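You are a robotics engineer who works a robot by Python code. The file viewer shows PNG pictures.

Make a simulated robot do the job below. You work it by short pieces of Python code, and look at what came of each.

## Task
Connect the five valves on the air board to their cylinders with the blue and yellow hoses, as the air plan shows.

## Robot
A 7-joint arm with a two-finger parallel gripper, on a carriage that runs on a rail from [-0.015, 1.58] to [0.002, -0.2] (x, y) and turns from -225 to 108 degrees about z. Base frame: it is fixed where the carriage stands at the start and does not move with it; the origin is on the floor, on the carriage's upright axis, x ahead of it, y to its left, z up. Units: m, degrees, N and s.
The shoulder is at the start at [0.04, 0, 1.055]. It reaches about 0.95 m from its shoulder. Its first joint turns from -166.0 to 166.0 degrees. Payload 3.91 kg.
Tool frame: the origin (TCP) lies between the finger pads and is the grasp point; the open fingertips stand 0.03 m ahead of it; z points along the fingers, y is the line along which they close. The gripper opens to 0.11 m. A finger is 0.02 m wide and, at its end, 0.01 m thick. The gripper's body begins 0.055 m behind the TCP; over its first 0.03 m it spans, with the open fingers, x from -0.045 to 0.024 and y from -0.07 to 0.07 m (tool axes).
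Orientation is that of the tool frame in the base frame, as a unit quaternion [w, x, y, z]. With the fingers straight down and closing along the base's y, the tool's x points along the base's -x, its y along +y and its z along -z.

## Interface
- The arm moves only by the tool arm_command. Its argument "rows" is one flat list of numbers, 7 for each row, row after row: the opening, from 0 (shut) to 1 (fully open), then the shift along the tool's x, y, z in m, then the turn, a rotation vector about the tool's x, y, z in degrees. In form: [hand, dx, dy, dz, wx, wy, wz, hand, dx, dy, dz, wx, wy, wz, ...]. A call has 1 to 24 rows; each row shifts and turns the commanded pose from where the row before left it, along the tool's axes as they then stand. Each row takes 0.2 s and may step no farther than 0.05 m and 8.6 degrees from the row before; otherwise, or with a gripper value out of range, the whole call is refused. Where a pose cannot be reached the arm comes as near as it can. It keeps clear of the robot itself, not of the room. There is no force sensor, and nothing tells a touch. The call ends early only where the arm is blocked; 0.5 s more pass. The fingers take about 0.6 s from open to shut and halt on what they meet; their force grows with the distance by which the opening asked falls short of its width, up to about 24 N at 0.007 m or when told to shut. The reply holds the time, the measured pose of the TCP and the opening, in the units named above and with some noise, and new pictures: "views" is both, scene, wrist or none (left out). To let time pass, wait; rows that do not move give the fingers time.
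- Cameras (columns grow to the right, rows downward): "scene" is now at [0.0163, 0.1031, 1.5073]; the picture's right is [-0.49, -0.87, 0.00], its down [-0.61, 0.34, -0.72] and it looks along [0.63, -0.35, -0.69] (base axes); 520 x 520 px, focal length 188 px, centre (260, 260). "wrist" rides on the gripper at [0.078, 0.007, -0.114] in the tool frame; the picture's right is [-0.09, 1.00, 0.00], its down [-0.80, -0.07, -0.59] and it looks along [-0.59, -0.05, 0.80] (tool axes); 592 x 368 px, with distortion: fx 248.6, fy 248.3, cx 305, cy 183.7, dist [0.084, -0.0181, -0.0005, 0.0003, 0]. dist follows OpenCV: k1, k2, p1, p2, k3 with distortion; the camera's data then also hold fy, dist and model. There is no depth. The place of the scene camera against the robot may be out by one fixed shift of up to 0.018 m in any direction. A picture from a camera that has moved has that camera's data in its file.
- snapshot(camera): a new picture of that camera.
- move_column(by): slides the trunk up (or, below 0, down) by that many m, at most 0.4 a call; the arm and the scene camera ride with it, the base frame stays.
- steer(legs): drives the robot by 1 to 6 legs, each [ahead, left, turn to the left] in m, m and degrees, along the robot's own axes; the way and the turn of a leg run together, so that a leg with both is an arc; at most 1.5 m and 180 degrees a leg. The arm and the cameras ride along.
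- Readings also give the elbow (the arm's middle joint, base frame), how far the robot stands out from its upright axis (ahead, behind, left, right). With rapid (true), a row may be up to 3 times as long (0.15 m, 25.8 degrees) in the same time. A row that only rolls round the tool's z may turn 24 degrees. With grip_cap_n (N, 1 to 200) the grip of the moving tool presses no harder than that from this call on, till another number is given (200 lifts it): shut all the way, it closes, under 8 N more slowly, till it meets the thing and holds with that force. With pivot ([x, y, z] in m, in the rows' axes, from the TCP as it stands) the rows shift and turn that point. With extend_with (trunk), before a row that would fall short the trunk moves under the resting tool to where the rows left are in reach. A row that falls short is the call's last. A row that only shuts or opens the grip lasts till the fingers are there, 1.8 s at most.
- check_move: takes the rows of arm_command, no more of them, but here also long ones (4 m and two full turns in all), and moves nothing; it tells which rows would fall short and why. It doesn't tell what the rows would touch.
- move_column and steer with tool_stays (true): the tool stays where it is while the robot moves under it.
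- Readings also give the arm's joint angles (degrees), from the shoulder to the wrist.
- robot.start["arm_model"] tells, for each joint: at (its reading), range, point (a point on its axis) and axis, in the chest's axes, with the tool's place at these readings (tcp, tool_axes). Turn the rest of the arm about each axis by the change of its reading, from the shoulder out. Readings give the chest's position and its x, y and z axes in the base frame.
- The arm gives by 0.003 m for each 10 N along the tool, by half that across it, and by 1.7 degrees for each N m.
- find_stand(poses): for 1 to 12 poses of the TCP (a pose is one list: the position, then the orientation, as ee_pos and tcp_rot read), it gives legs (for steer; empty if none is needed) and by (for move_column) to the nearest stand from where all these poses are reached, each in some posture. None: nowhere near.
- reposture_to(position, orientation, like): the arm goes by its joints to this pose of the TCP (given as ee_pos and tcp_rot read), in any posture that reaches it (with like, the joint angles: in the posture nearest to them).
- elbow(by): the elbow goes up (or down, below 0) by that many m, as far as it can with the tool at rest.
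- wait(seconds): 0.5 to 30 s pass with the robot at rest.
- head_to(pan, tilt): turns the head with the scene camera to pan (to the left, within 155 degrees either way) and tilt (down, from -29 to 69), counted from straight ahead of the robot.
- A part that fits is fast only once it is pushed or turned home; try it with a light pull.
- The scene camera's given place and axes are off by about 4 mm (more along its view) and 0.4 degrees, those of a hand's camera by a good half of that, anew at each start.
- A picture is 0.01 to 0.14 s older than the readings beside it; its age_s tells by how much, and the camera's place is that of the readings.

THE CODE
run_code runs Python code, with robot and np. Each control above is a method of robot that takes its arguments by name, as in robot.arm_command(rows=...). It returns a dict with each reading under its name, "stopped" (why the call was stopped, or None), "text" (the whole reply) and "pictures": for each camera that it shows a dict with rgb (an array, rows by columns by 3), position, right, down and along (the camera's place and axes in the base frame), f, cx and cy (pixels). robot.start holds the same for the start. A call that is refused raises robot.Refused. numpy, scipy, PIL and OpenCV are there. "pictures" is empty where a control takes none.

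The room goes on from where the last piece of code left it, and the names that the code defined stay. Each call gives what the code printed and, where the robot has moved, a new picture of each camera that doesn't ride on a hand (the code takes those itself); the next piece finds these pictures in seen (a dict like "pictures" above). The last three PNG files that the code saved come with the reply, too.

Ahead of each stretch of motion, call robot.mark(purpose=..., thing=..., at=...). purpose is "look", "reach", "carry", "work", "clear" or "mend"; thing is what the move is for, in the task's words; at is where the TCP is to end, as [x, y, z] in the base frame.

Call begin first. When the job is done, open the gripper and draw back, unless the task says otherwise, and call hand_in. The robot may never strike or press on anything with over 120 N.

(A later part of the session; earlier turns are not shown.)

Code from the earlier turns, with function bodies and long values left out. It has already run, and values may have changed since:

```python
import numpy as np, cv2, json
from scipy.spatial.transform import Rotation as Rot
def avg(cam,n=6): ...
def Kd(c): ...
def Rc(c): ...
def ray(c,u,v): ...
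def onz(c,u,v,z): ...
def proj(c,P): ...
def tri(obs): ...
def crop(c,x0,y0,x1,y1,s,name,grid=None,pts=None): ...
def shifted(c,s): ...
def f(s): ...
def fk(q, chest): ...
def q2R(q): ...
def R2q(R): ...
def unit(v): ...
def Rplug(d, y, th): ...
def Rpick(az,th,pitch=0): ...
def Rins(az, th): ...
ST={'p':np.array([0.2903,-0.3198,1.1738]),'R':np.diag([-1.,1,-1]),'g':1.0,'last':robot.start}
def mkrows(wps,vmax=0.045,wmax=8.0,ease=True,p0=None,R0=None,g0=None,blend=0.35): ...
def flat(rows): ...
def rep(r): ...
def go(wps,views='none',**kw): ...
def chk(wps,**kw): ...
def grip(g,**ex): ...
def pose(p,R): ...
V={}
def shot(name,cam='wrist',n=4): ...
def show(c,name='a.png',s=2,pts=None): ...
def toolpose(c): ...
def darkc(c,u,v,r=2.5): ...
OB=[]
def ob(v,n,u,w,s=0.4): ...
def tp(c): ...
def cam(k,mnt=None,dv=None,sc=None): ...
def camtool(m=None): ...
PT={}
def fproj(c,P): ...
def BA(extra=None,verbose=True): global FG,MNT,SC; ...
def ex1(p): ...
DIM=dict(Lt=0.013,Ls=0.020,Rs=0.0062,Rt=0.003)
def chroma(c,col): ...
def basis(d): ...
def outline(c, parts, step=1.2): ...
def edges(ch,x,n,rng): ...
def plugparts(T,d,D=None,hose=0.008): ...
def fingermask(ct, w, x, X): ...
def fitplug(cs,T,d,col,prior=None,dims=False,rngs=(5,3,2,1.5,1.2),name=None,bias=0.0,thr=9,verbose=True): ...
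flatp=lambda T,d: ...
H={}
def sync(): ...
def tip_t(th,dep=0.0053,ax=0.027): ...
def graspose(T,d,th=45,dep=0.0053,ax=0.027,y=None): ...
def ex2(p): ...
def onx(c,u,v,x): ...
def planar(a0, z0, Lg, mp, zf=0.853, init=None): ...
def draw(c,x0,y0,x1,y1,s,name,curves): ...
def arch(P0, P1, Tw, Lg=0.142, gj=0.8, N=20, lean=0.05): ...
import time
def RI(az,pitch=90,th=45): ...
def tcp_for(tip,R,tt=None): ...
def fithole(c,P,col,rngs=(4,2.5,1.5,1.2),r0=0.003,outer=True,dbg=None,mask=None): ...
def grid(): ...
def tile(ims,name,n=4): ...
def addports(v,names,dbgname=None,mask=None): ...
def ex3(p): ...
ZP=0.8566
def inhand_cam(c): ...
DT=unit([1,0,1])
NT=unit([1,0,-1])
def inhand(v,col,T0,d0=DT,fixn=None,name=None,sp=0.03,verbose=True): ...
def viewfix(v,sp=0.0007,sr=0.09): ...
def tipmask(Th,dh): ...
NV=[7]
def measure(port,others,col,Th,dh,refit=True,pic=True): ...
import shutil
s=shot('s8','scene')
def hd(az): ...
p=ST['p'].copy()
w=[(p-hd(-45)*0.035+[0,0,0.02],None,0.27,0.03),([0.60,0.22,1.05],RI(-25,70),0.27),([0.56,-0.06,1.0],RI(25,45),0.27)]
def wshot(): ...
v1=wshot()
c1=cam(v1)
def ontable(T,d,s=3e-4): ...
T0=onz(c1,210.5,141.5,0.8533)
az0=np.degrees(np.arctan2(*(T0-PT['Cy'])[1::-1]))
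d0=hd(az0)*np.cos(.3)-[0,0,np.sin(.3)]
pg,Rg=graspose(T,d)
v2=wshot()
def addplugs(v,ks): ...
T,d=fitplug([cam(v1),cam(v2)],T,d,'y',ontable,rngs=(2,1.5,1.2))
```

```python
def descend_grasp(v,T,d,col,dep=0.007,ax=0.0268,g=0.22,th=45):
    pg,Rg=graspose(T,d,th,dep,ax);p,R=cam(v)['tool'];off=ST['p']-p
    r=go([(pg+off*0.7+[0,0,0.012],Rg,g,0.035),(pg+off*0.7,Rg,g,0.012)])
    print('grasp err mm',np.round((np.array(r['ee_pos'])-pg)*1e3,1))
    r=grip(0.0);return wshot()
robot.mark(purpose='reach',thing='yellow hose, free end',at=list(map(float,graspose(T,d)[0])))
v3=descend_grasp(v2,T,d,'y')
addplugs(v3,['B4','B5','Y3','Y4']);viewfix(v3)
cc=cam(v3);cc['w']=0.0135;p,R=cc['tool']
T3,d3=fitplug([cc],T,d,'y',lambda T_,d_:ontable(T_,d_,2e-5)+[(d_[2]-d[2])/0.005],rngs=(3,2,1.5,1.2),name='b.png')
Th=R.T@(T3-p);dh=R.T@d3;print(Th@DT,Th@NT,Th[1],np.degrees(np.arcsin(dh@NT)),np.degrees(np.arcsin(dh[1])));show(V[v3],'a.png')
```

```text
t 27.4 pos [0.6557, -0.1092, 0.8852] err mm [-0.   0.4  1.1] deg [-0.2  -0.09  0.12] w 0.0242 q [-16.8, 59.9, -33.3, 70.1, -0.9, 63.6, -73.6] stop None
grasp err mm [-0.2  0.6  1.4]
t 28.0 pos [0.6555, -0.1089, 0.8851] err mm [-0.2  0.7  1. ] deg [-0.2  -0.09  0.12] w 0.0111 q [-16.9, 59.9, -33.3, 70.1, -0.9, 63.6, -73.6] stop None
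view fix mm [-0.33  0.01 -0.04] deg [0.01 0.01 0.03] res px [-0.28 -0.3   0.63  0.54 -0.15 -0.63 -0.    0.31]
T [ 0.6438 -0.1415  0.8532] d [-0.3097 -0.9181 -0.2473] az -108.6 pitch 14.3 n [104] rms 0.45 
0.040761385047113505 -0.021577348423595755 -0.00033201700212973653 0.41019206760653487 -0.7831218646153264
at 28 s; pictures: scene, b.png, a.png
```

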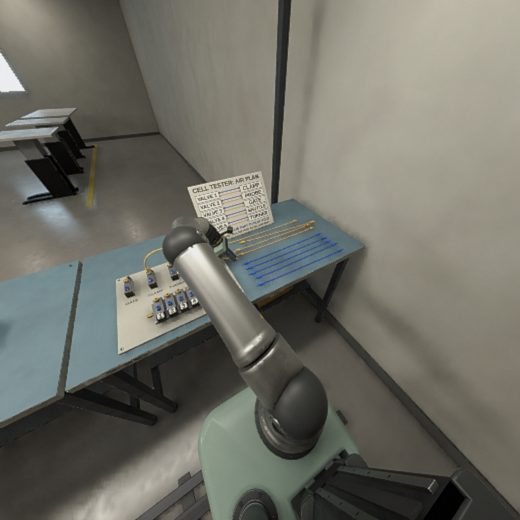

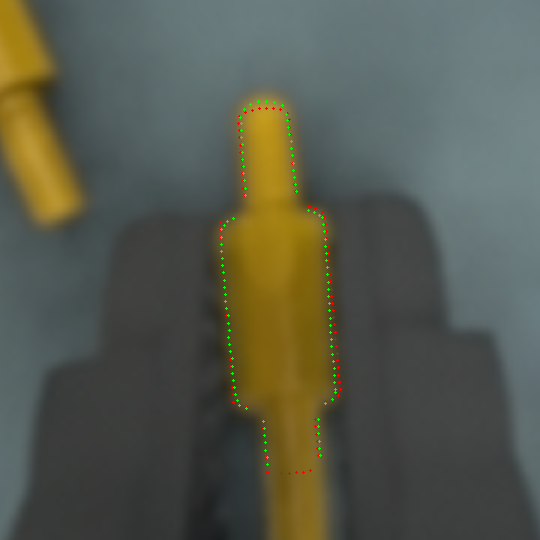

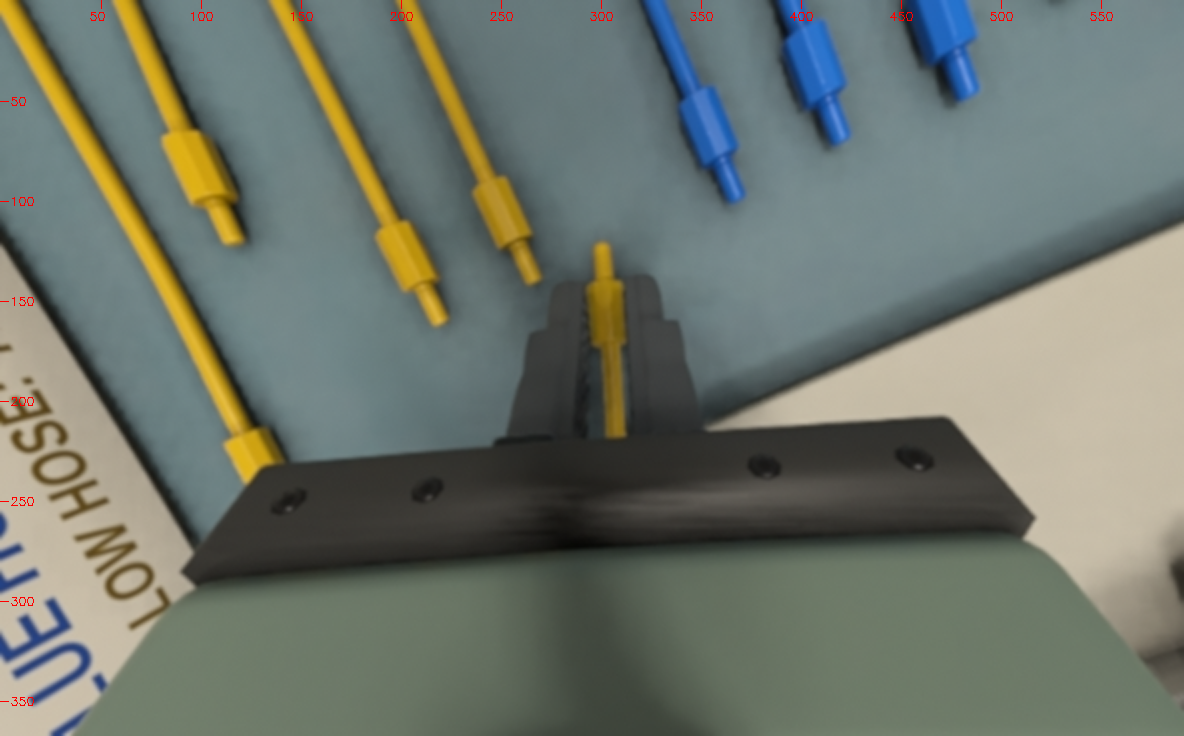

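```python
DIM.update(Lt=0.0127);Th=Th+dh*0.0007
def Rup(az,dh):
    # hand pose that puts the held plug's own axis straight down
    R=RI(az);d=R@dh;ax=np.cross(d,[0,0,-1.]);return Rot.from_rotvec(ax).as_matrix()@R
def W(tip,az,pitch,v=None):
    R=RI(az,pitch);w=(tcp_for(tip,R,Th),R,0);return w if v is None else w+(v,)
def hoverw(port,az,h=0.009,h0=0.035):
    R=Rup(az,dh);return [(tcp_for(PT[port]+[0,0,h0],R,Th),R,0),(tcp_for(PT[port]+[0,0,h],R,Th),R,0,0.02)]
robot.mark(purpose='carry',thing='yellow hose to valve 1 yellow port',at=list(map(float,tcp_for(PT['v1y'],RI(0),Th))))
w=[W([0.64,-0.125,0.90],70,22,0.03),W([0.60,-0.04,0.97],55,50),W([0.54,0.12,0.985],25,78)]+hoverw('v1y',0)
chk(w);r=go(w)
e,Th,dh,v=measure('v1y',['v1b','v2b','v2y','v3y','v3b'],'y',Th,dh);show(V[v],'b.png')
```

```text
17 every row is in reach
t 31.9 pos [0.5248, 0.2357, 0.9628] err mm [1.  0.7 1.2] deg [ 0.09 -0.02 -0.01] w 0.0111 q [-71.4, 30.3, -43.8, 124.1, 48.4, -7.4, -10.8] stop None
v1y [1.77 1.06] False -0.45 | v1b [1.76 0.52] False -0.18 | v2b [2.03 0.91] True -0.12 | v2y [1.53 2.28] False -0.88 | v3y [1.91 1.78] True -0.71 | v3b [2.51 1.04] True -0.12 | 
view fix mm [-0.09 -1.01 -0.53] deg [ 0.05  0.2  -0.08] res px [-0.2  -0.18  0.2   0.44  0.09  0.19  0.12 -1.32 -0.11 -0.74 -0.11  0.17]
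w17 tip axial 41.09 depth -21.57 side 0.33 mm; tilt 0.4 yaw -0.2
w17 tip-port mm [ 1.11 -0.36  9.42] dir [-0.003  0.014 -1.   ] port in tool (ax,depth,side) [9.42 1.15 0.2 ]
at 32 s; pictures: scene, a.png, b.png
```

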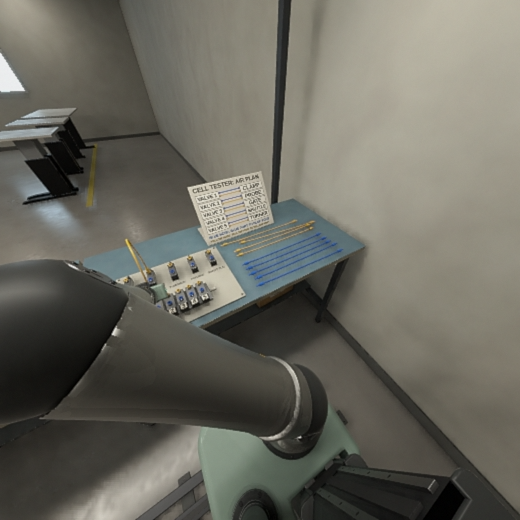

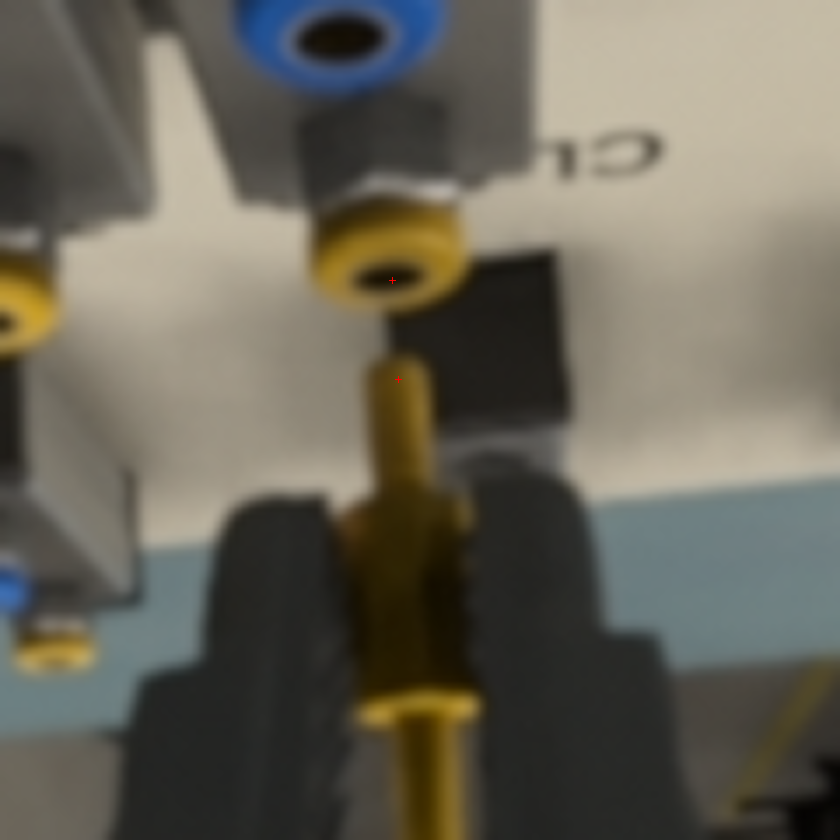

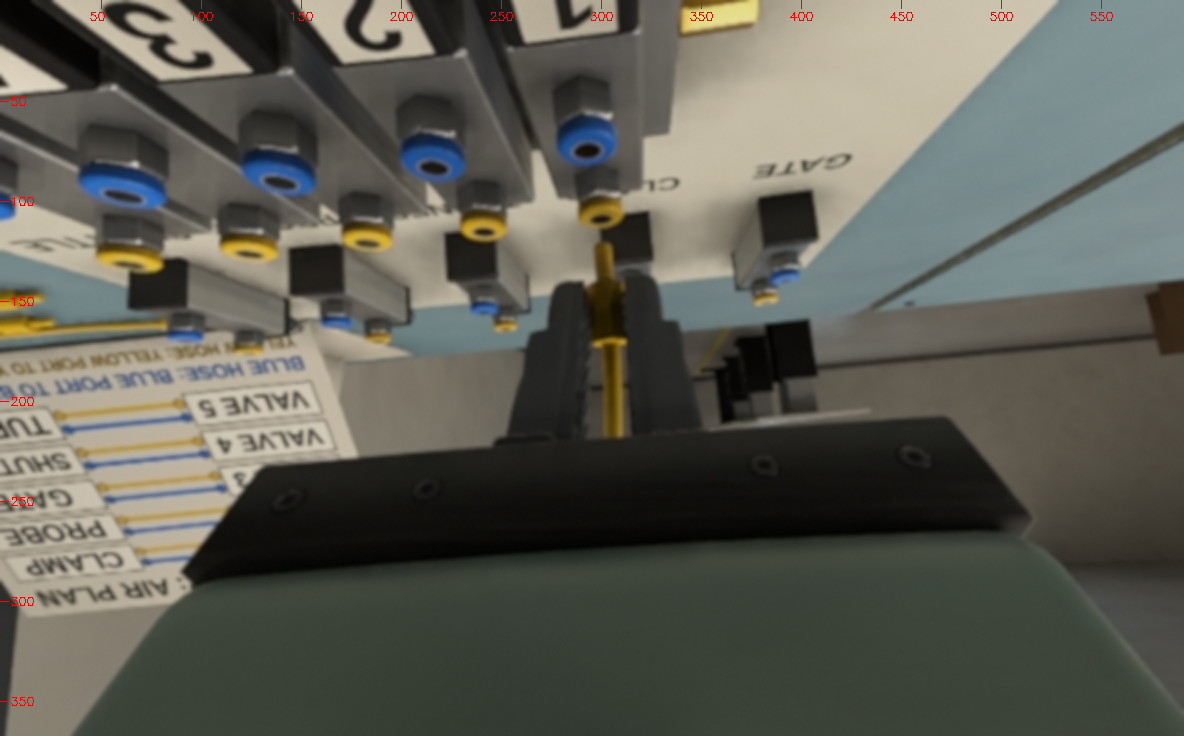

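```python
def approach(port,others,col,h=0.003):
    global e,v
    go([(ST['p']-e+[0,0,h],None,0,0.006)])
    e,_,_,v=measure(port,others,col,Th,dh,refit=False)
def push(port,others,col,thing,over=0.0075):
    global e,v
    e0=e.copy();z0=ST['last']['ee_pos'][2]
    robot.mark(purpose='work',thing=thing,at=list(map(float,np.array(ST['last']['ee_pos'])-e0-[0,0,0.012])))
    p1=ST['p']-e0*[1,1,0]-[0,0,e0[2]*0.6];p2=p1-[0,0,e0[2]*0.4+0.0125+over]
    r=go([(p1,None,0,0.004),(p2,None,0,0.006)])
    print('depth by reading %.1f'%((z0-r['ee_pos'][2]-e0[2])*1e3))
    e,_,_,v=measure(port,[o for o in others],col,Th,dh,refit=False)
O=['v1b','v2b','v3b','v4b','Gb']
approach('v1y',O,'y');shutil.copy('a.png','b.png')
assert np.linalg.norm(e[:2])<0.0011
push('v1y',O,'y','yellow hose into valve 1 yellow port')
```

```text
t 32.8 pos [0.5231, 0.2344, 0.9553] err mm [ 0.4 -0.9  0.2] deg [ 0.09  0.23 -0.01] w 0.0111 q [-69.8, 30.4, -41.7, 124.5, 47.7, -8.7, -10.1] stop None
v1y [1.2  0.06] False -0.41 | v1b [1.09 0.04] False -0.11 | v2b [1.16 0.51] True -0.21 | v3b [1.64 0.36] False -0.11 | v4b [2.48 0.63] False 0.11 | Gb [-0.69  0.  ] False -0.44 | 
view fix mm [-0.77 -0.43  0.18] deg [0.06 0.01 0.02] res px [-0.59  0.08 -0.21  0.33  0.17 -0.11  0.16  0.07 -0.23 -0.16  0.73 -0.06]
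w18 tip-port mm [-1.3  -0.49  3.59] dir [-0.002  0.014 -1.   ] port in tool (ax,depth,side) [ 3.6  -1.28  0.43]
Traceback (most recent call last):
  File "code39", line 16, in <module>
    assert np.linalg.norm(e[:2])<0.0011
           ^^^^^^^^^^^^^^^^^^^^^^^^^^^^
AssertionError
at 33 s; pictures: scene, a.png, b.png
```

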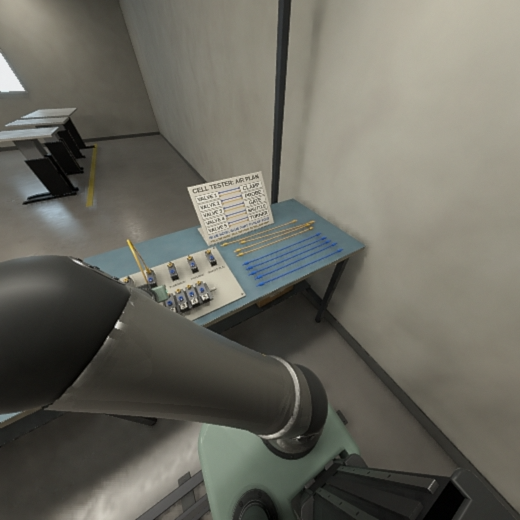

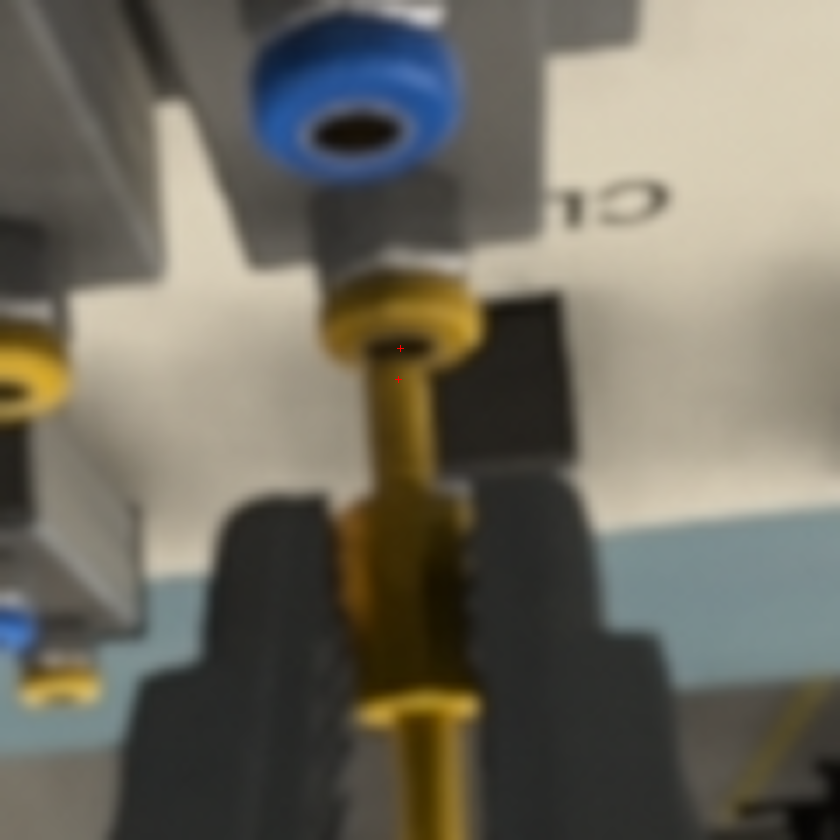

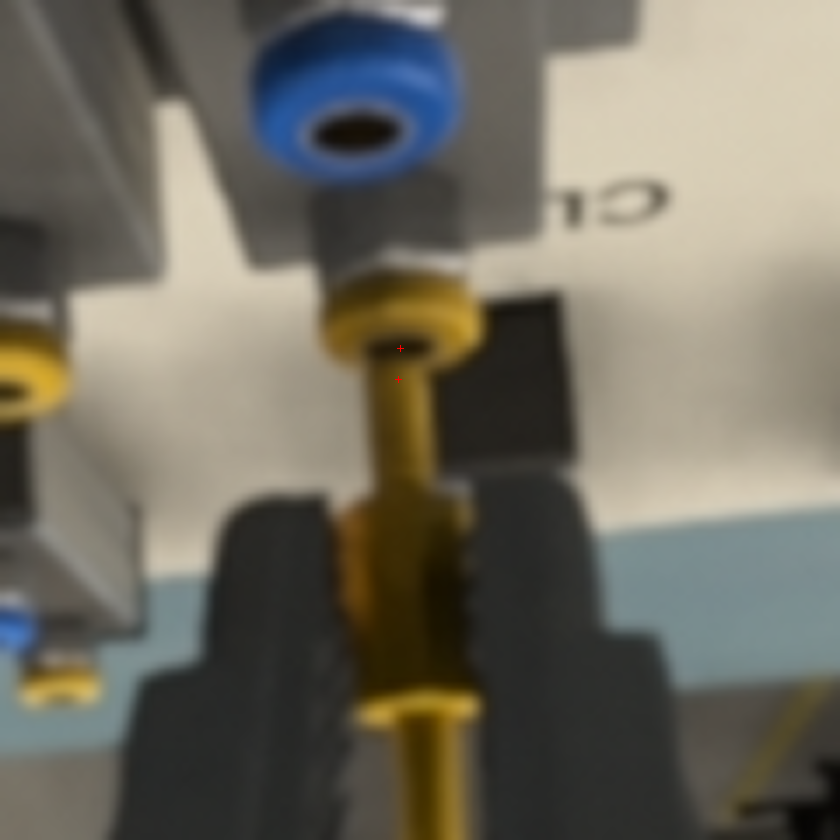

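```python
# drop spoilt observations (port hidden by the held plug) and plug marks
OB[:]=[o for o in OB if not(o[0] in('w8','w9','w10','w11','w12','w13'))]
KEEP=[o for o in OB if o[1].endswith('m')];OB[:]=[o for o in OB if not o[1].endswith('m')]
addports('w17',['v1y','v1b','v2b','v2y','v3y','v3b','v4b','v4y','v5y','Gb','Gy','Tb','Ty','Pb','Py'],'a.png',tipmask(Th,dh))
t0=time.time();BA(ex3);print(time.time()-t0)
p,R=cam(v)['tool'];e=p+R@Th-PT['v1y'];print(e*1e3)
```

```text
v1y [0.19 0.19] False -0.53 | v1b [-0.2  -0.43] False -0.27 | v2b [-0.09 -0.18] True -0.21 | v2y [-0.13  1.3 ] False -0.94 | v3y [0.12 0.78] True -0.79 | v3b [ 0.12 -0.16] True -0.23 | v4b [ 0.86 -0.43] False -0.05 | v4y [0.7  0.26] False -0.61 | v5y [1.23 0.09] False -0.33 | Gb [-1.41 -0.56] False -0.51 | Gy [-1.1  -0.81] False -0.4 | Tb [-0.04 -0.71] False -0.53 | Ty [-0.43 -0.54] False -0.46 | Pb [-0.   -0.71] False -0.5 | Py [-0.16 -0.81] False -0.48 | 
cost 46.6 n 189 mnt [ 2.7563  0.7984 -1.5508] [-0.4738 -0.0214  0.168 ] sd [0.365  0.2249 0.5613] 
scene [-6.0447 -7.1638 -9.4626] [-0.2655  0.2334  0.2098] fg [-0.2113  1.2191 -0.4171]
B1s [ 0.4533 -0.1555  0.8567] [0.6 0.4 0.6]
B2s [ 0.4919 -0.168   0.8568] [0.5 0.4 0.6]
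B3s [ 0.5263 -0.1538  0.8567] [0.4 0.4 0.6]
B4s [ 0.5628 -0.1582  0.8568] [0.4 0.4 0.6]
B4t [ 0.5628 -0.1391  0.8568] [0.7 0.7 0.7]
B5t [ 0.5978 -0.1367  0.8567] [0.6 0.7 0.7]
Cb [0.6695 0.2445 0.9032] [0.4 0.4 0.4]
Cy [0.7156 0.2449 0.9032] [0.5 0.4 0.4]
Gb [0.6687 0.3324 0.9032] [0.6 0.5 0.4]
Gy [0.7146 0.3329 0.9031] [0.6 0.5 0.5]
Pb [0.6713 0.0684 0.9034] [0.3 0.3 0.4]
Py [0.7173 0.0687 0.9033] [0.3 0.3 0.4]
Sb [ 0.6722 -0.0198  0.9034] [0.3 0.3 0.4]
Sy [ 0.7182 -0.0194  0.9034] [0.3 0.3 0.4]
Tb [0.6704 0.1564 0.9033] [0.4 0.3 0.4]
Ty [0.7165 0.1567 0.9033] [0.4 0.4 0.4]
Y1s [ 0.6303 -0.1513  0.8568] [0.4 0.4 0.6]
Y3s [ 0.7035 -0.1604  0.8568] [0.4 0.4 0.6]
Y5s [ 0.7812 -0.1194  0.8567] [0.5 0.4 0.6]
Y5t [ 0.7817 -0.0999  0.8567] [0.6 0.5 0.6]
cA [ 0.4309 -0.076   0.8588] [0.9 0.7 1. ]
cB [ 0.7905 -0.0716  0.8588] [0.9 0.8 1.1]
scrA [ 0.4427 -0.0641  0.8617] [0.5 0.4 0.5]
scrB [ 0.7785 -0.0606  0.8616] [0.5 0.4 0.5]
v1b [0.5053 0.2351 0.9114] [0.5 0.4 0.4]
v1y [0.5456 0.2357 0.9115] [0.5 0.4 0.4]
v2b [0.5058 0.1949 0.9115] [0.5 0.3 0.4]
v2y [0.5461 0.1953 0.9116] [0.4 0.4 0.4]
v3b [0.5063 0.1548 0.9115] [0.4 0.3 0.4]
v3y [0.5464 0.1553 0.9117] [0.4 0.3 0.4]
v4b [0.5066 0.1149 0.9115] [0.4 0.3 0.4]
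v4y [0.5468 0.1153 0.9116] [0.4 0.3 0.4]
v5b [0.507  0.0748 0.9116] [0.4 0.3 0.4]
v5y [0.5472 0.0752 0.9117] [0.3 0.3 0.4]
{'w0': array([0.2, 0.4, 0.3]), 'w1': array([-0.5,  0.3,  0. ]), 'w14': array([ 0.1, -0. ,  0.1]), 'w17': array([-0.4, -0.5, -0.1]), 'w18': array([-0.3, -0.2,  0.2]), 'w2': array([ 0.6, -0.2, -0.3]), 'w3c': array([-0.9, -0.2,  0.4]), 'w5': array([ 0.4,  0.3, -0.3]), 'w6': array([ 0.1, -0.1, -0.1]), 'w7': array([ 0.6,  0.3, -0.1])}
outliers [('w17', 'v2y', array([ 0.04, -1.18])), ('w17', 'v3y', array([ 0.04, -0.68]))]
4.196361064910889
[-0.736  -0.8107  3.2866]
at 33 s; pictures: a.png
```

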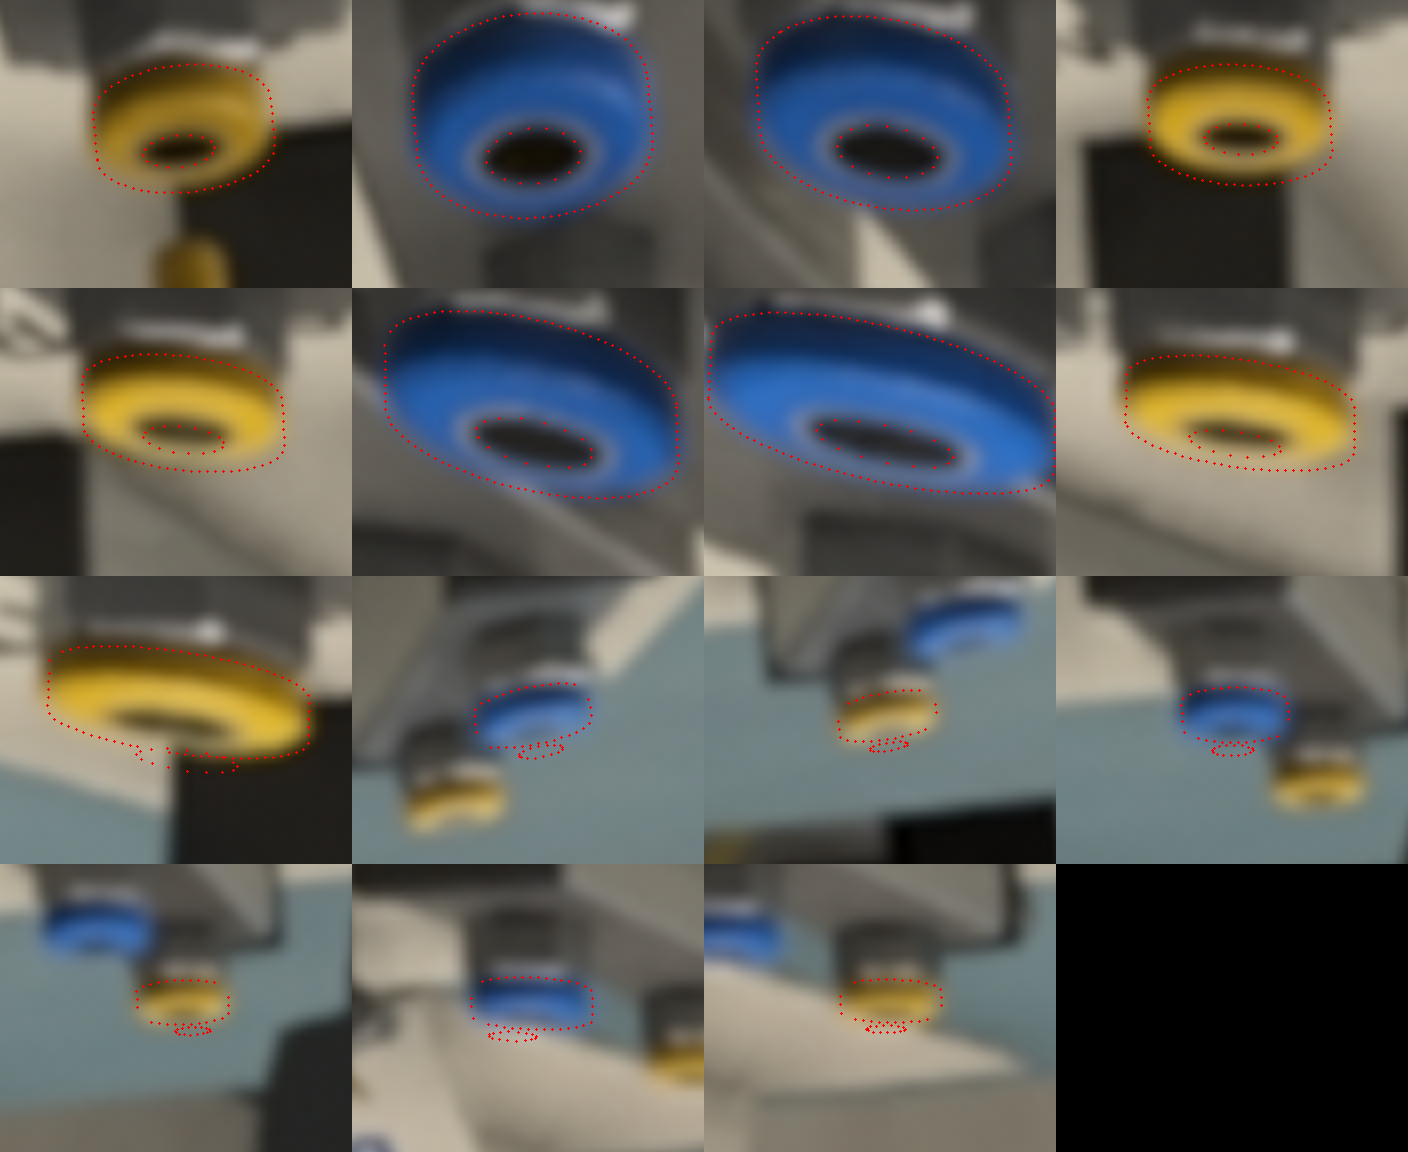

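```python
ZP=0.8567
for k in['B1','B2','B3','B4','Y3','Y5','Y4']:
    H[k]=fitplug([cam('w2'),cam('w3c'),cam('w5')] if k not in('B4',) else [cam('w3c'),cam('w5')],*H[k],k[0].lower(),flatp,rngs=(2,1.5,1.2),verbose=False)
for k in('B5','Y2'): H[k]=fitplug([cam(v1)],*H[k],k[0].lower(),flatp,rngs=(2,1.5,1.2),verbose=False)
addplugs(v3,['B4','B5','Y3','Y4']);viewfix(v3)
cc=cam(v3);cc['w']=0.0135;p,R=cc['tool']
T3,d3=fitplug([cc],T,d,'y',lambda T_,d_:ontable(T_,d_,2e-5)+[(d_[2]-d[2])/0.005],rngs=(3,2,1.5,1.2))
Tn=R.T@(T3-p);print(Tn@DT,Tn@NT,Tn[1])
Th,dh=inhand('w17','y',Tn,dh,fixn=Tn@NT,sp=0.003)
p,R=cam(v)['tool'];e=p+R@Th-PT['v1y'];print(e*1e3)
if np.linalg.norm(e[:2])<0.0016:
    e[:2]*=0.7
    push('v1y',O,'y','yellow hose into valve 1 yellow port')
```

```text
view fix mm [-0.33 -0.2  -0.24] deg [ 0.01 -0.   -0.  ] res px [-0.27 -0.26  0.46  0.53 -0.08 -0.47 -0.01  0.17]
T [ 0.6436 -0.1422  0.8532] d [-0.3116 -0.9173 -0.2478] az -108.8 pitch 14.3 n [104] rms 0.38 
0.04119826391920114 -0.021256289720484926 -0.00030149434527792227
w17 tip axial 41.02 depth -21.26 side 0.35 mm; tilt 0.4 yaw -0.1
[-1.0524 -0.7857  3.3577]
t 34.1 pos [0.5238, 0.234, 0.9388] err mm [ 0.4 -1.9  7. ] deg [ 0.51 -0.9   0.16] w 0.0111 q [-64.2, 31.1, -34.7, 125.0, 44.6, -13.6, -7.2] stop None
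depth by reading 13.1
v1y [-0.6  -0.88] False -0.33 | v1b [-1.21 -0.95] False -0.2 | v2b [-1.15 -1.1 ] False -0.17 | v3b [-1.03 -1.08] False -0.03 | v4b [-1.32 -1.23] False -0.02 | Gb [-0.61 -0.08] False -0.3 | 
view fix mm [0.11 0.5  0.53] deg [-0.04  0.03  0.02] res px [-0.21  0.16  0.16 -0.05  0.07  0.04 -0.13 -0.04  0.07  0.05  0.09 -0.21]
w19 tip-port mm [  0.33   0.05 -12.13] dir [ 0.016  0.019 -1.   ] port in tool (ax,depth,side) [-12.14   0.05   0.22]
at 34 s; pictures: scene, a.png
```

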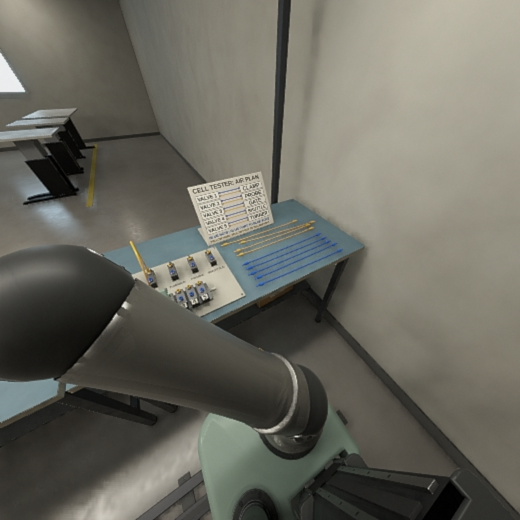

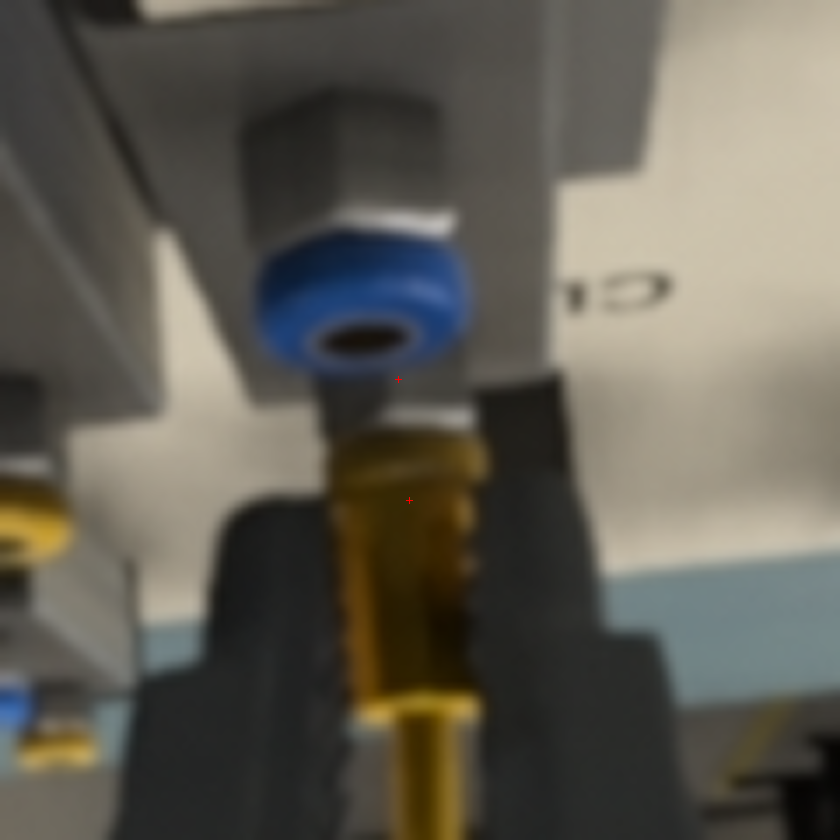

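```python
def tug():
    z0=ST['last']['ee_pos'][2];lag=z0-ST['p'][2]
    r=go([(ST['p']+[0,0,lag+0.0045],None,0,0.006)]);rise=r['ee_pos'][2]-z0
    print('tug: hand rose %.1f mm, lag now %.1f mm'%(rise*1e3,(r['ee_pos'][2]-ST['p'][2])*1e3));return rise
def release(port,az,thing,back=0.04,up=0.015,g=0.24):
    p=ST['p'].copy();end=p-hd(az)*back+[0,0,up]
    robot.mark(purpose='clear',thing=thing,at=list(map(float,end)))
    go([(p-[0,0,0.002],None,g)]);v=wshot();c=V[v]
    im=np.clip((c['rgb']/255.)**0.6*255,0,255).astype(np.uint8);crop(im,265,95,345,195,6,'c.png')
    return end
assert tug()<0.002
end=release('v1y',0,'yellow hose at valve 1')
pg,Rg=graspose(*H['B2'],dep=0.0058,ax=0.0268)
w=[(end,None,0.24,0.03),([0.47,0.12,1.0],RI(-15,68),0.24),([0.485,-0.12,0.98],RI(-70,15),0.24),(pg+[0,0,0.03],Rg,0.24)]
chk(w+[(pg,Rg,0.24)])
```

```text
t 35.0 pos [0.525, 0.2354, 0.9402] err mm [ 1.6 -0.5 -3.1] deg [-0.02  0.59 -0.05] w 0.0111 q [-66.1, 31.3, -37.4, 124.3, 46.3, -10.4, -8.8] stop None
tug: hand rose 1.4 mm, lag now -3.1 mm
t 35.7 pos [0.5249, 0.2335, 0.9423] err mm [ 1.5 -2.4  1. ] deg [-0.06  0.13  0.05] w 0.0261 q [-66.5, 31.4, -37.7, 124.4, 46.4, -10.8, -8.9] stop None
19 every row is in reach
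at 36 s; pictures: scene, c.png
```

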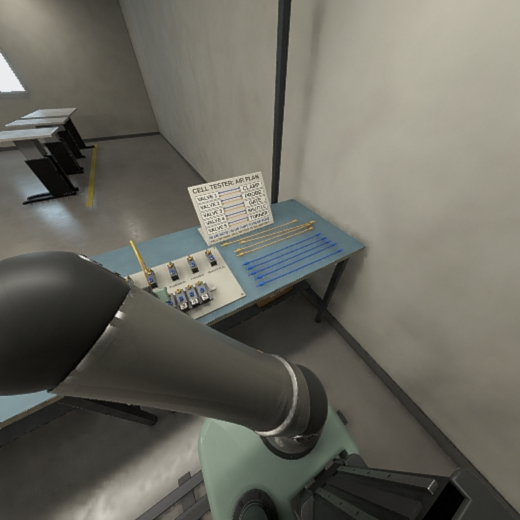

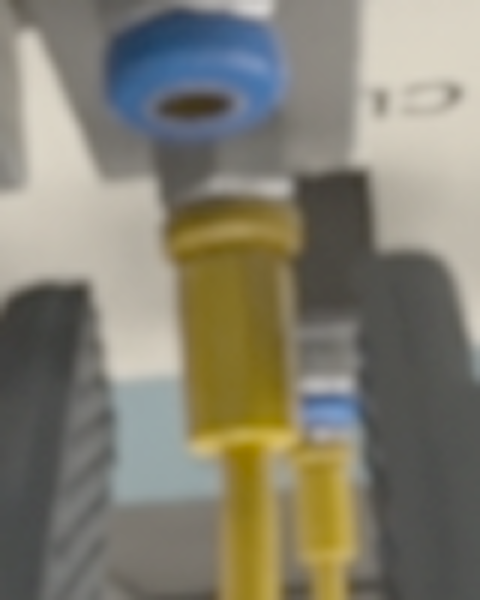

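```python
def goW(w,thing,purpose='reach',first_clear=True,at=None):
    robot.mark(purpose=purpose,thing=thing,at=list(map(float,w[-1][0] if at is None else at)));return go(w)
def visible(v,ks):
    c=cam(v);out=[]
    for k in ks:
        x=fproj(c,np.array([H[k][0],H[k][0]-H[k][1]*0.033]))
        if np.all((x[:,0]>12)&(x[:,0]<580)&(x[:,1]>8)&(x[:,1]<205-(x[:,0]-300)*0.07)) and np.all((x[:,0]<225)|(x[:,0]>385)|(x[:,1]<125)): out.append(k)
    return out
LEFT=['B1','B2','B3','B4','B5','Y2','Y3','Y4','Y5']
def pick_flat(k,g=0.23):
    global Th,dh
    col=k[0].lower();LEFT.remove(k)
    v=wshot();ks=visible(v,LEFT)
    if len(ks)>=2: addplugs(v,ks);viewfix(v)
    T,d=fitplug([cam(v)],*H[k],col,flatp,rngs=(4,2,1.5,1.2))
    v=descend_grasp(v,T,d,col,dep=0.0058,g=g);ks=visible(v,LEFT)
    if len(ks)>=2: addplugs(v,ks);viewfix(v)
    cc=cam(v);cc['w']=0.0135;p,R=cc['tool']
    T,d=fitplug([cc],T,d,col,flatp,rngs=(3,2,1.5,1.2),name='b.png');Th=R.T@(T-p);dh=R.T@d
    print('in hand: axial %.1f depth %.1f side %.1f tilt %.1f yaw %.1f'%(Th@DT*1e3,Th@NT*1e3,Th[1]*1e3,np.degrees(np.arcsin(dh@NT)),np.degrees(np.arcsin(dh[1]))),ks);show(V[v],'a.png')
go(w[:1],ease=False)
goW(w[1:],'blue hose, first end',at=pg)
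pick_flat('B2')
```

```text
t 36.6 pos [0.4843, 0.2349, 0.9571] err mm [ 0.9 -1.  -1.2] deg [-0.06  0.23  0.05] w 0.0261 q [-76.4, 27.3, -44.2, 130.1, 54.6, -11.2, -15.1] stop None
t 40.4 pos [0.4911, -0.1924, 0.9063] err mm [-1.1 -1.3 -2.5] deg [ 0.15 -0.23 -0.01] w 0.0261 q [3.7, 58.0, -50.3, 92.9, 64.3, 99.1, 13.6] stop None
view fix mm [-0.32  0.73 -0.21] deg [ 0.01 -0.    0.1 ] res px [ 0.16  0.42 -0.16 -0.18 -0.04 -0.26]
T [ 0.491  -0.1502  0.8567] d [-0.0101  0.9999 -0.    ] az 90.6 pitch 0.0 n [86] rms 0.24 
t 41.3 pos [0.4929, -0.19, 0.8798] err mm [ 0.7  0.4 -0.7] deg [-0.1  -0.01 -0.14] w 0.0261 q [4.3, 60.2, -48.7, 92.8, 65.7, 96.9, 13.0] stop None
grasp err mm [1.5 1.1 1. ]
t 41.8 pos [0.4931, -0.1901, 0.8801] err mm [ 0.9  0.3 -0.4] deg [-0.03  0.07 -0.11] w 0.0111 q [4.3, 60.2, -48.6, 92.7, 65.7, 97.0, 13.0] stop None
view fix mm [-0.5   0.27 -0.03] deg [ 0.   -0.01  0.04] res px [-0.03  0.36 -0.03 -0.39]
T [ 0.4933 -0.15    0.8567] d [0.015  0.9999 0.0001] az 89.1 pitch -0.0 n [96] rms 0.46 
in hand: axial 40.9 depth -23.1 side 0.4 tilt 0.1 yaw 1.4 ['B4', 'B5']
at 42 s; pictures: scene, b.png, a.png
```

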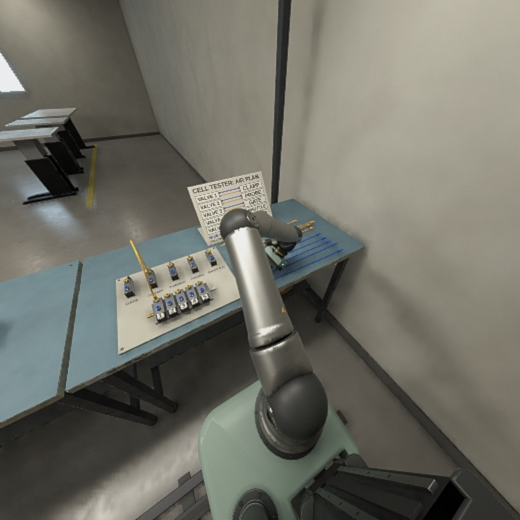

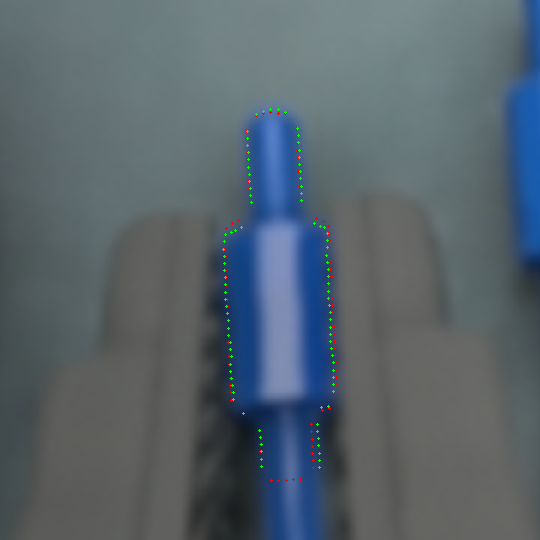

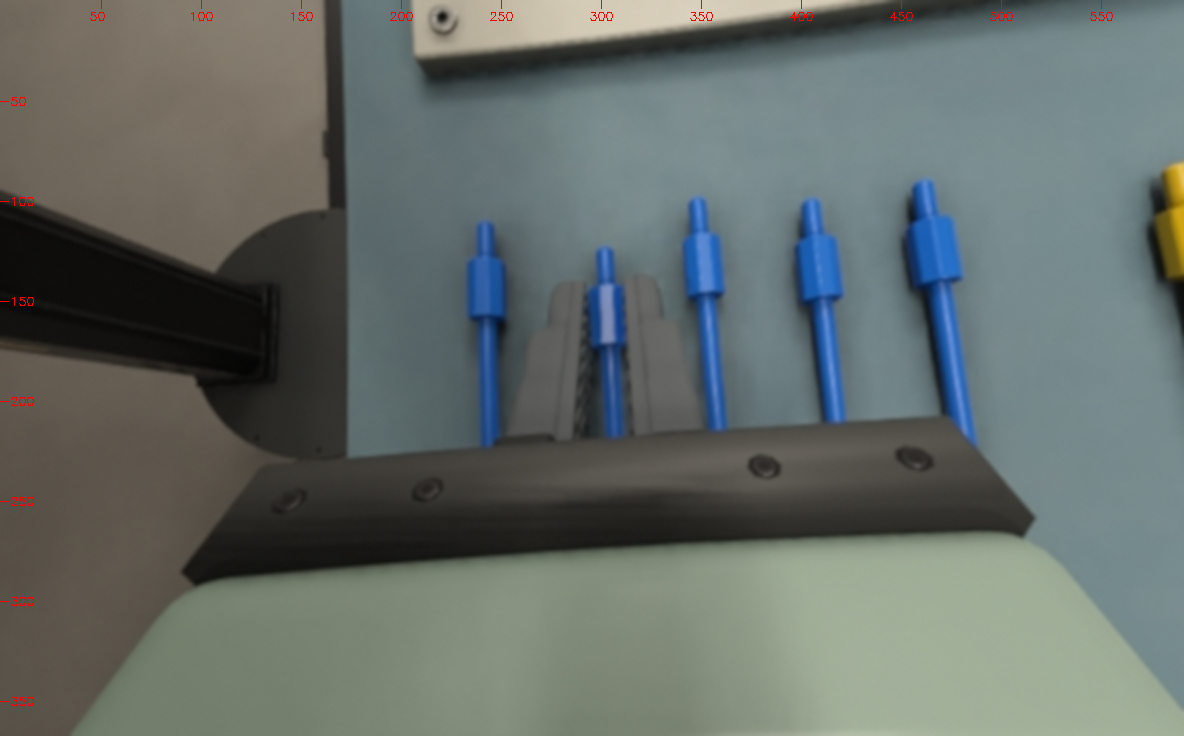

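```python
w=[W([0.492,-0.145,0.89],-90,5,0.03),W([0.492,-0.07,0.95],-72,42),W([0.493,0.08,0.975],-38,75),W([0.498,0.2,0.96],-25,90)]+hoverw('v1b',-25)
chk(w);goW(w,'blue hose to valve 1 blue port','carry')
O=['v2b','v2y','v3b','v3y','v4b']
e,Th,dh,v=measure('v1b',O,'b',Th,dh);show(V[v],'b.png')
```

```text
19 every row is in reach
t 46.0 pos [0.4861, 0.2433, 0.9607] err mm [ 1.6 -2.1 -0.5] deg [ 0.19 -0.06  0.02] w 0.0111 q [-100.8, 63.6, -80.5, 118.8, 48.5, 27.4, 27.8] stop None
v1b [1.13 0.08] False -0.16 | v2b [1.12 0.54] False -0.27 | v2y [ 0.28 -0.35] False -1.25 | v3b [0.99 0.49] False -0.27 | v3y [0.79 0.49] False -0.27 | v4b [0.71 0.2 ] False -0.2 | 
view fix mm [-0.42 -0.57 -0.17] deg [ 0.03 -0.01  0.  ] res px [-0.13  0.19 -0.2  -0.27  0.48  0.56 -0.12 -0.22 -0.08 -0.27  0.11  0.07]
w23 tip axial 40.44 depth -23.13 side 0.69 mm; tilt 0.0 yaw 0.6
w23 tip-port mm [-0.04 -2.53  9.47] dir [-0.004 -0.009 -1.   ] port in tool (ax,depth,side) [9.42 1.04 2.5 ]
at 47 s; pictures: scene, a.png, b.png
```

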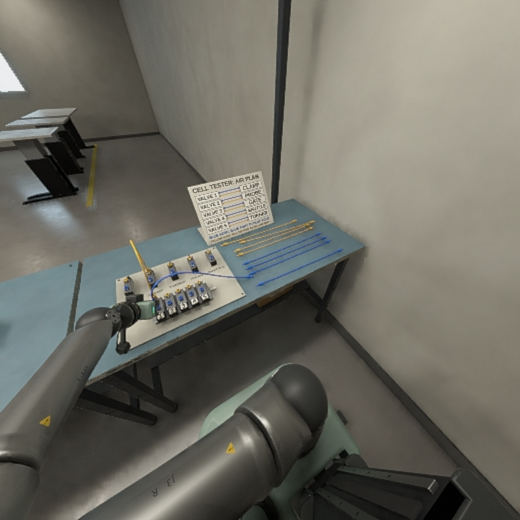

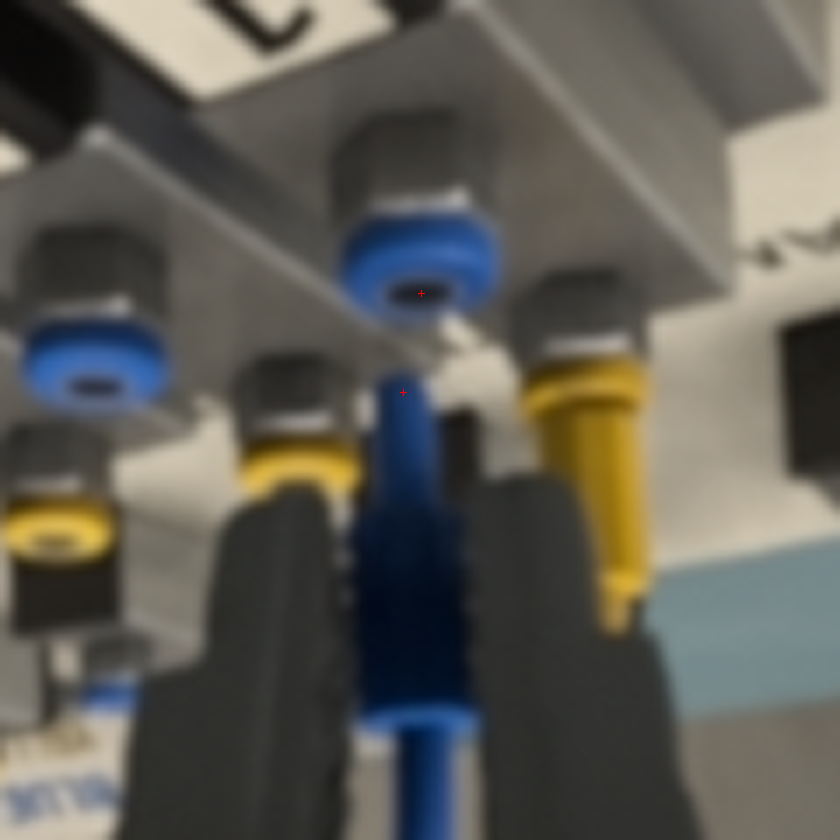

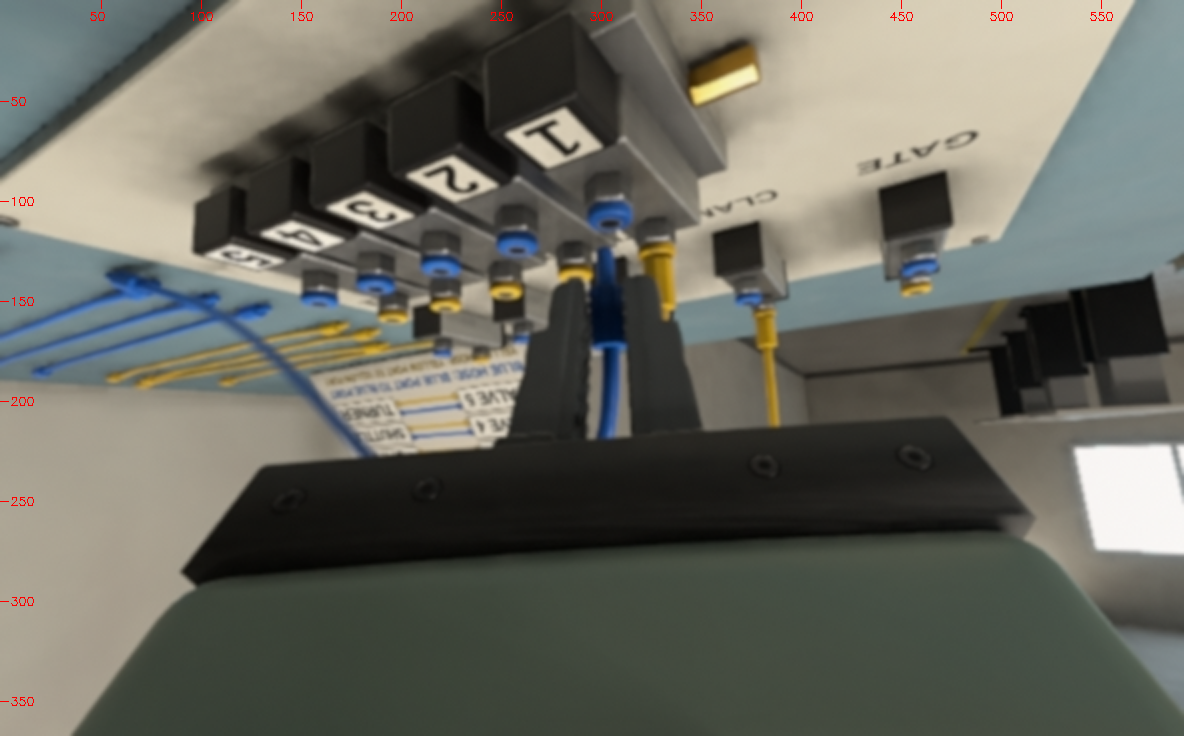

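```python
def seat(port,O,col,thing,tol=0.0015):
    global e
    approach(port,O,col);shutil.copy('a.png','b.png')
    if np.linalg.norm(e[:2])>tol:
        approach(port,O,col,h=0.002);shutil.copy('a.png','b.png')
        assert np.linalg.norm(e[:2])<tol
    e[:2]*=0.7
    push(port,O,col,thing)
    assert e[2]<-0.0108,'not home'
    assert tug()<0.0022,'came out'
O=['v2b','v3b','v3y','v4b','v5b','Gb']
seat('v1b',O,'b','blue hose into valve 1 blue port')
end=release('v1b',-25,'blue hose at valve 1')
s=shot('s9','scene');print(ST['last']['elbow'])
```

```text
t 47.5 pos [0.485, 0.2468, 0.9557] err mm [ 0.4 -1.1  0.9] deg [ 0.19 -0.06  0.02] w 0.0111 q [-100.7, 64.2, -79.8, 118.5, 48.8, 27.2, 28.3] stop None
v1b [ 1.51 -0.91] False -0.43 | v2b [ 1.22 -0.3 ] False -0.36 | v3b [ 1.11 -0.59] False -0.37 | v3y [ 1.12 -0.09] False -0.28 | v4b [ 1.   -0.56] False -0.38 | v5b [ 0.75 -0.94] False -0.72 | Gb [ 0.88 -0.14] False -0.37 | 
view fix mm [-0.3  -0.92  0.32] deg [-0.05  0.03  0.03] res px [-0.1   0.31  0.01 -0.28 -0.01  0.02 -0.2  -0.36 -0.02  0.01  0.13  0.39  0.07 -0.06]
w24 tip-port mm [-0.2   0.48  3.52] dir [-0.004 -0.01  -1.   ] port in tool (ax,depth,side) [ 3.53 -0.38 -0.28]
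t 49.0 pos [0.4847, 0.2457, 0.9387] err mm [ 0.  -1.9  7.5] deg [-0.22 -0.91 -0.07] w 0.0111 q [-100.1, 65.7, -77.6, 118.8, 50.0, 25.0, 29.2] stop None
depth by reading 13.5
v1b [-0.85 -0.03] False -0.59 | v2b [-0.85  1.2 ] False -0.21 | v3b [-0.46  0.4 ] False -0.49 | v3y [-0.08  0.59] False -0.54 | v4b [-0.36  0.54] False -0.43 | v5b [-0.07  0.45] False -0.56 | Gb [-0.62  0.91] False -0.18 | 
view fix mm [-0.07  0.68 -0.3 ] deg [-0.    0.08 -0.03] res px [ 0.08  0.73  0.27 -0.59  0.02  0.15 -0.32 -0.08  0.04 -0.04 -0.16  0.01  0.02 -0.29]
w25 tip-port mm [  0.34  -0.08 -12.48] dir [ 0.01  -0.016 -1.   ] port in tool (ax,depth,side) [-12.48   0.13  -0.33]
t 50.1 pos [0.4853, 0.2461, 0.941] err mm [ 0.6 -1.5 -2.2] deg [ 0.04  0.55 -0.24] w 0.0111 q [-99.7, 64.7, -77.8, 118.4, 49.3, 26.4, 28.8] stop None
tug: hand rose 2.3 mm, lag now -2.2 mm
Traceback (most recent call last):
  File "code45", line 13, in <module>
    seat('v1b',O,'b','blue hose into valve 1 blue port')
    ~~~~^^^^^^^^^^^^^^^^^^^^^^^^^^^^^^^^^^^^^^^^^^^^^^^^
  File "code45", line 11, in seat
    assert tug()<0.0022,'came out'
           ^^^^^^^^^^^^
AssertionError: came out
at 50 s; pictures: scene, b.png, a.png
```

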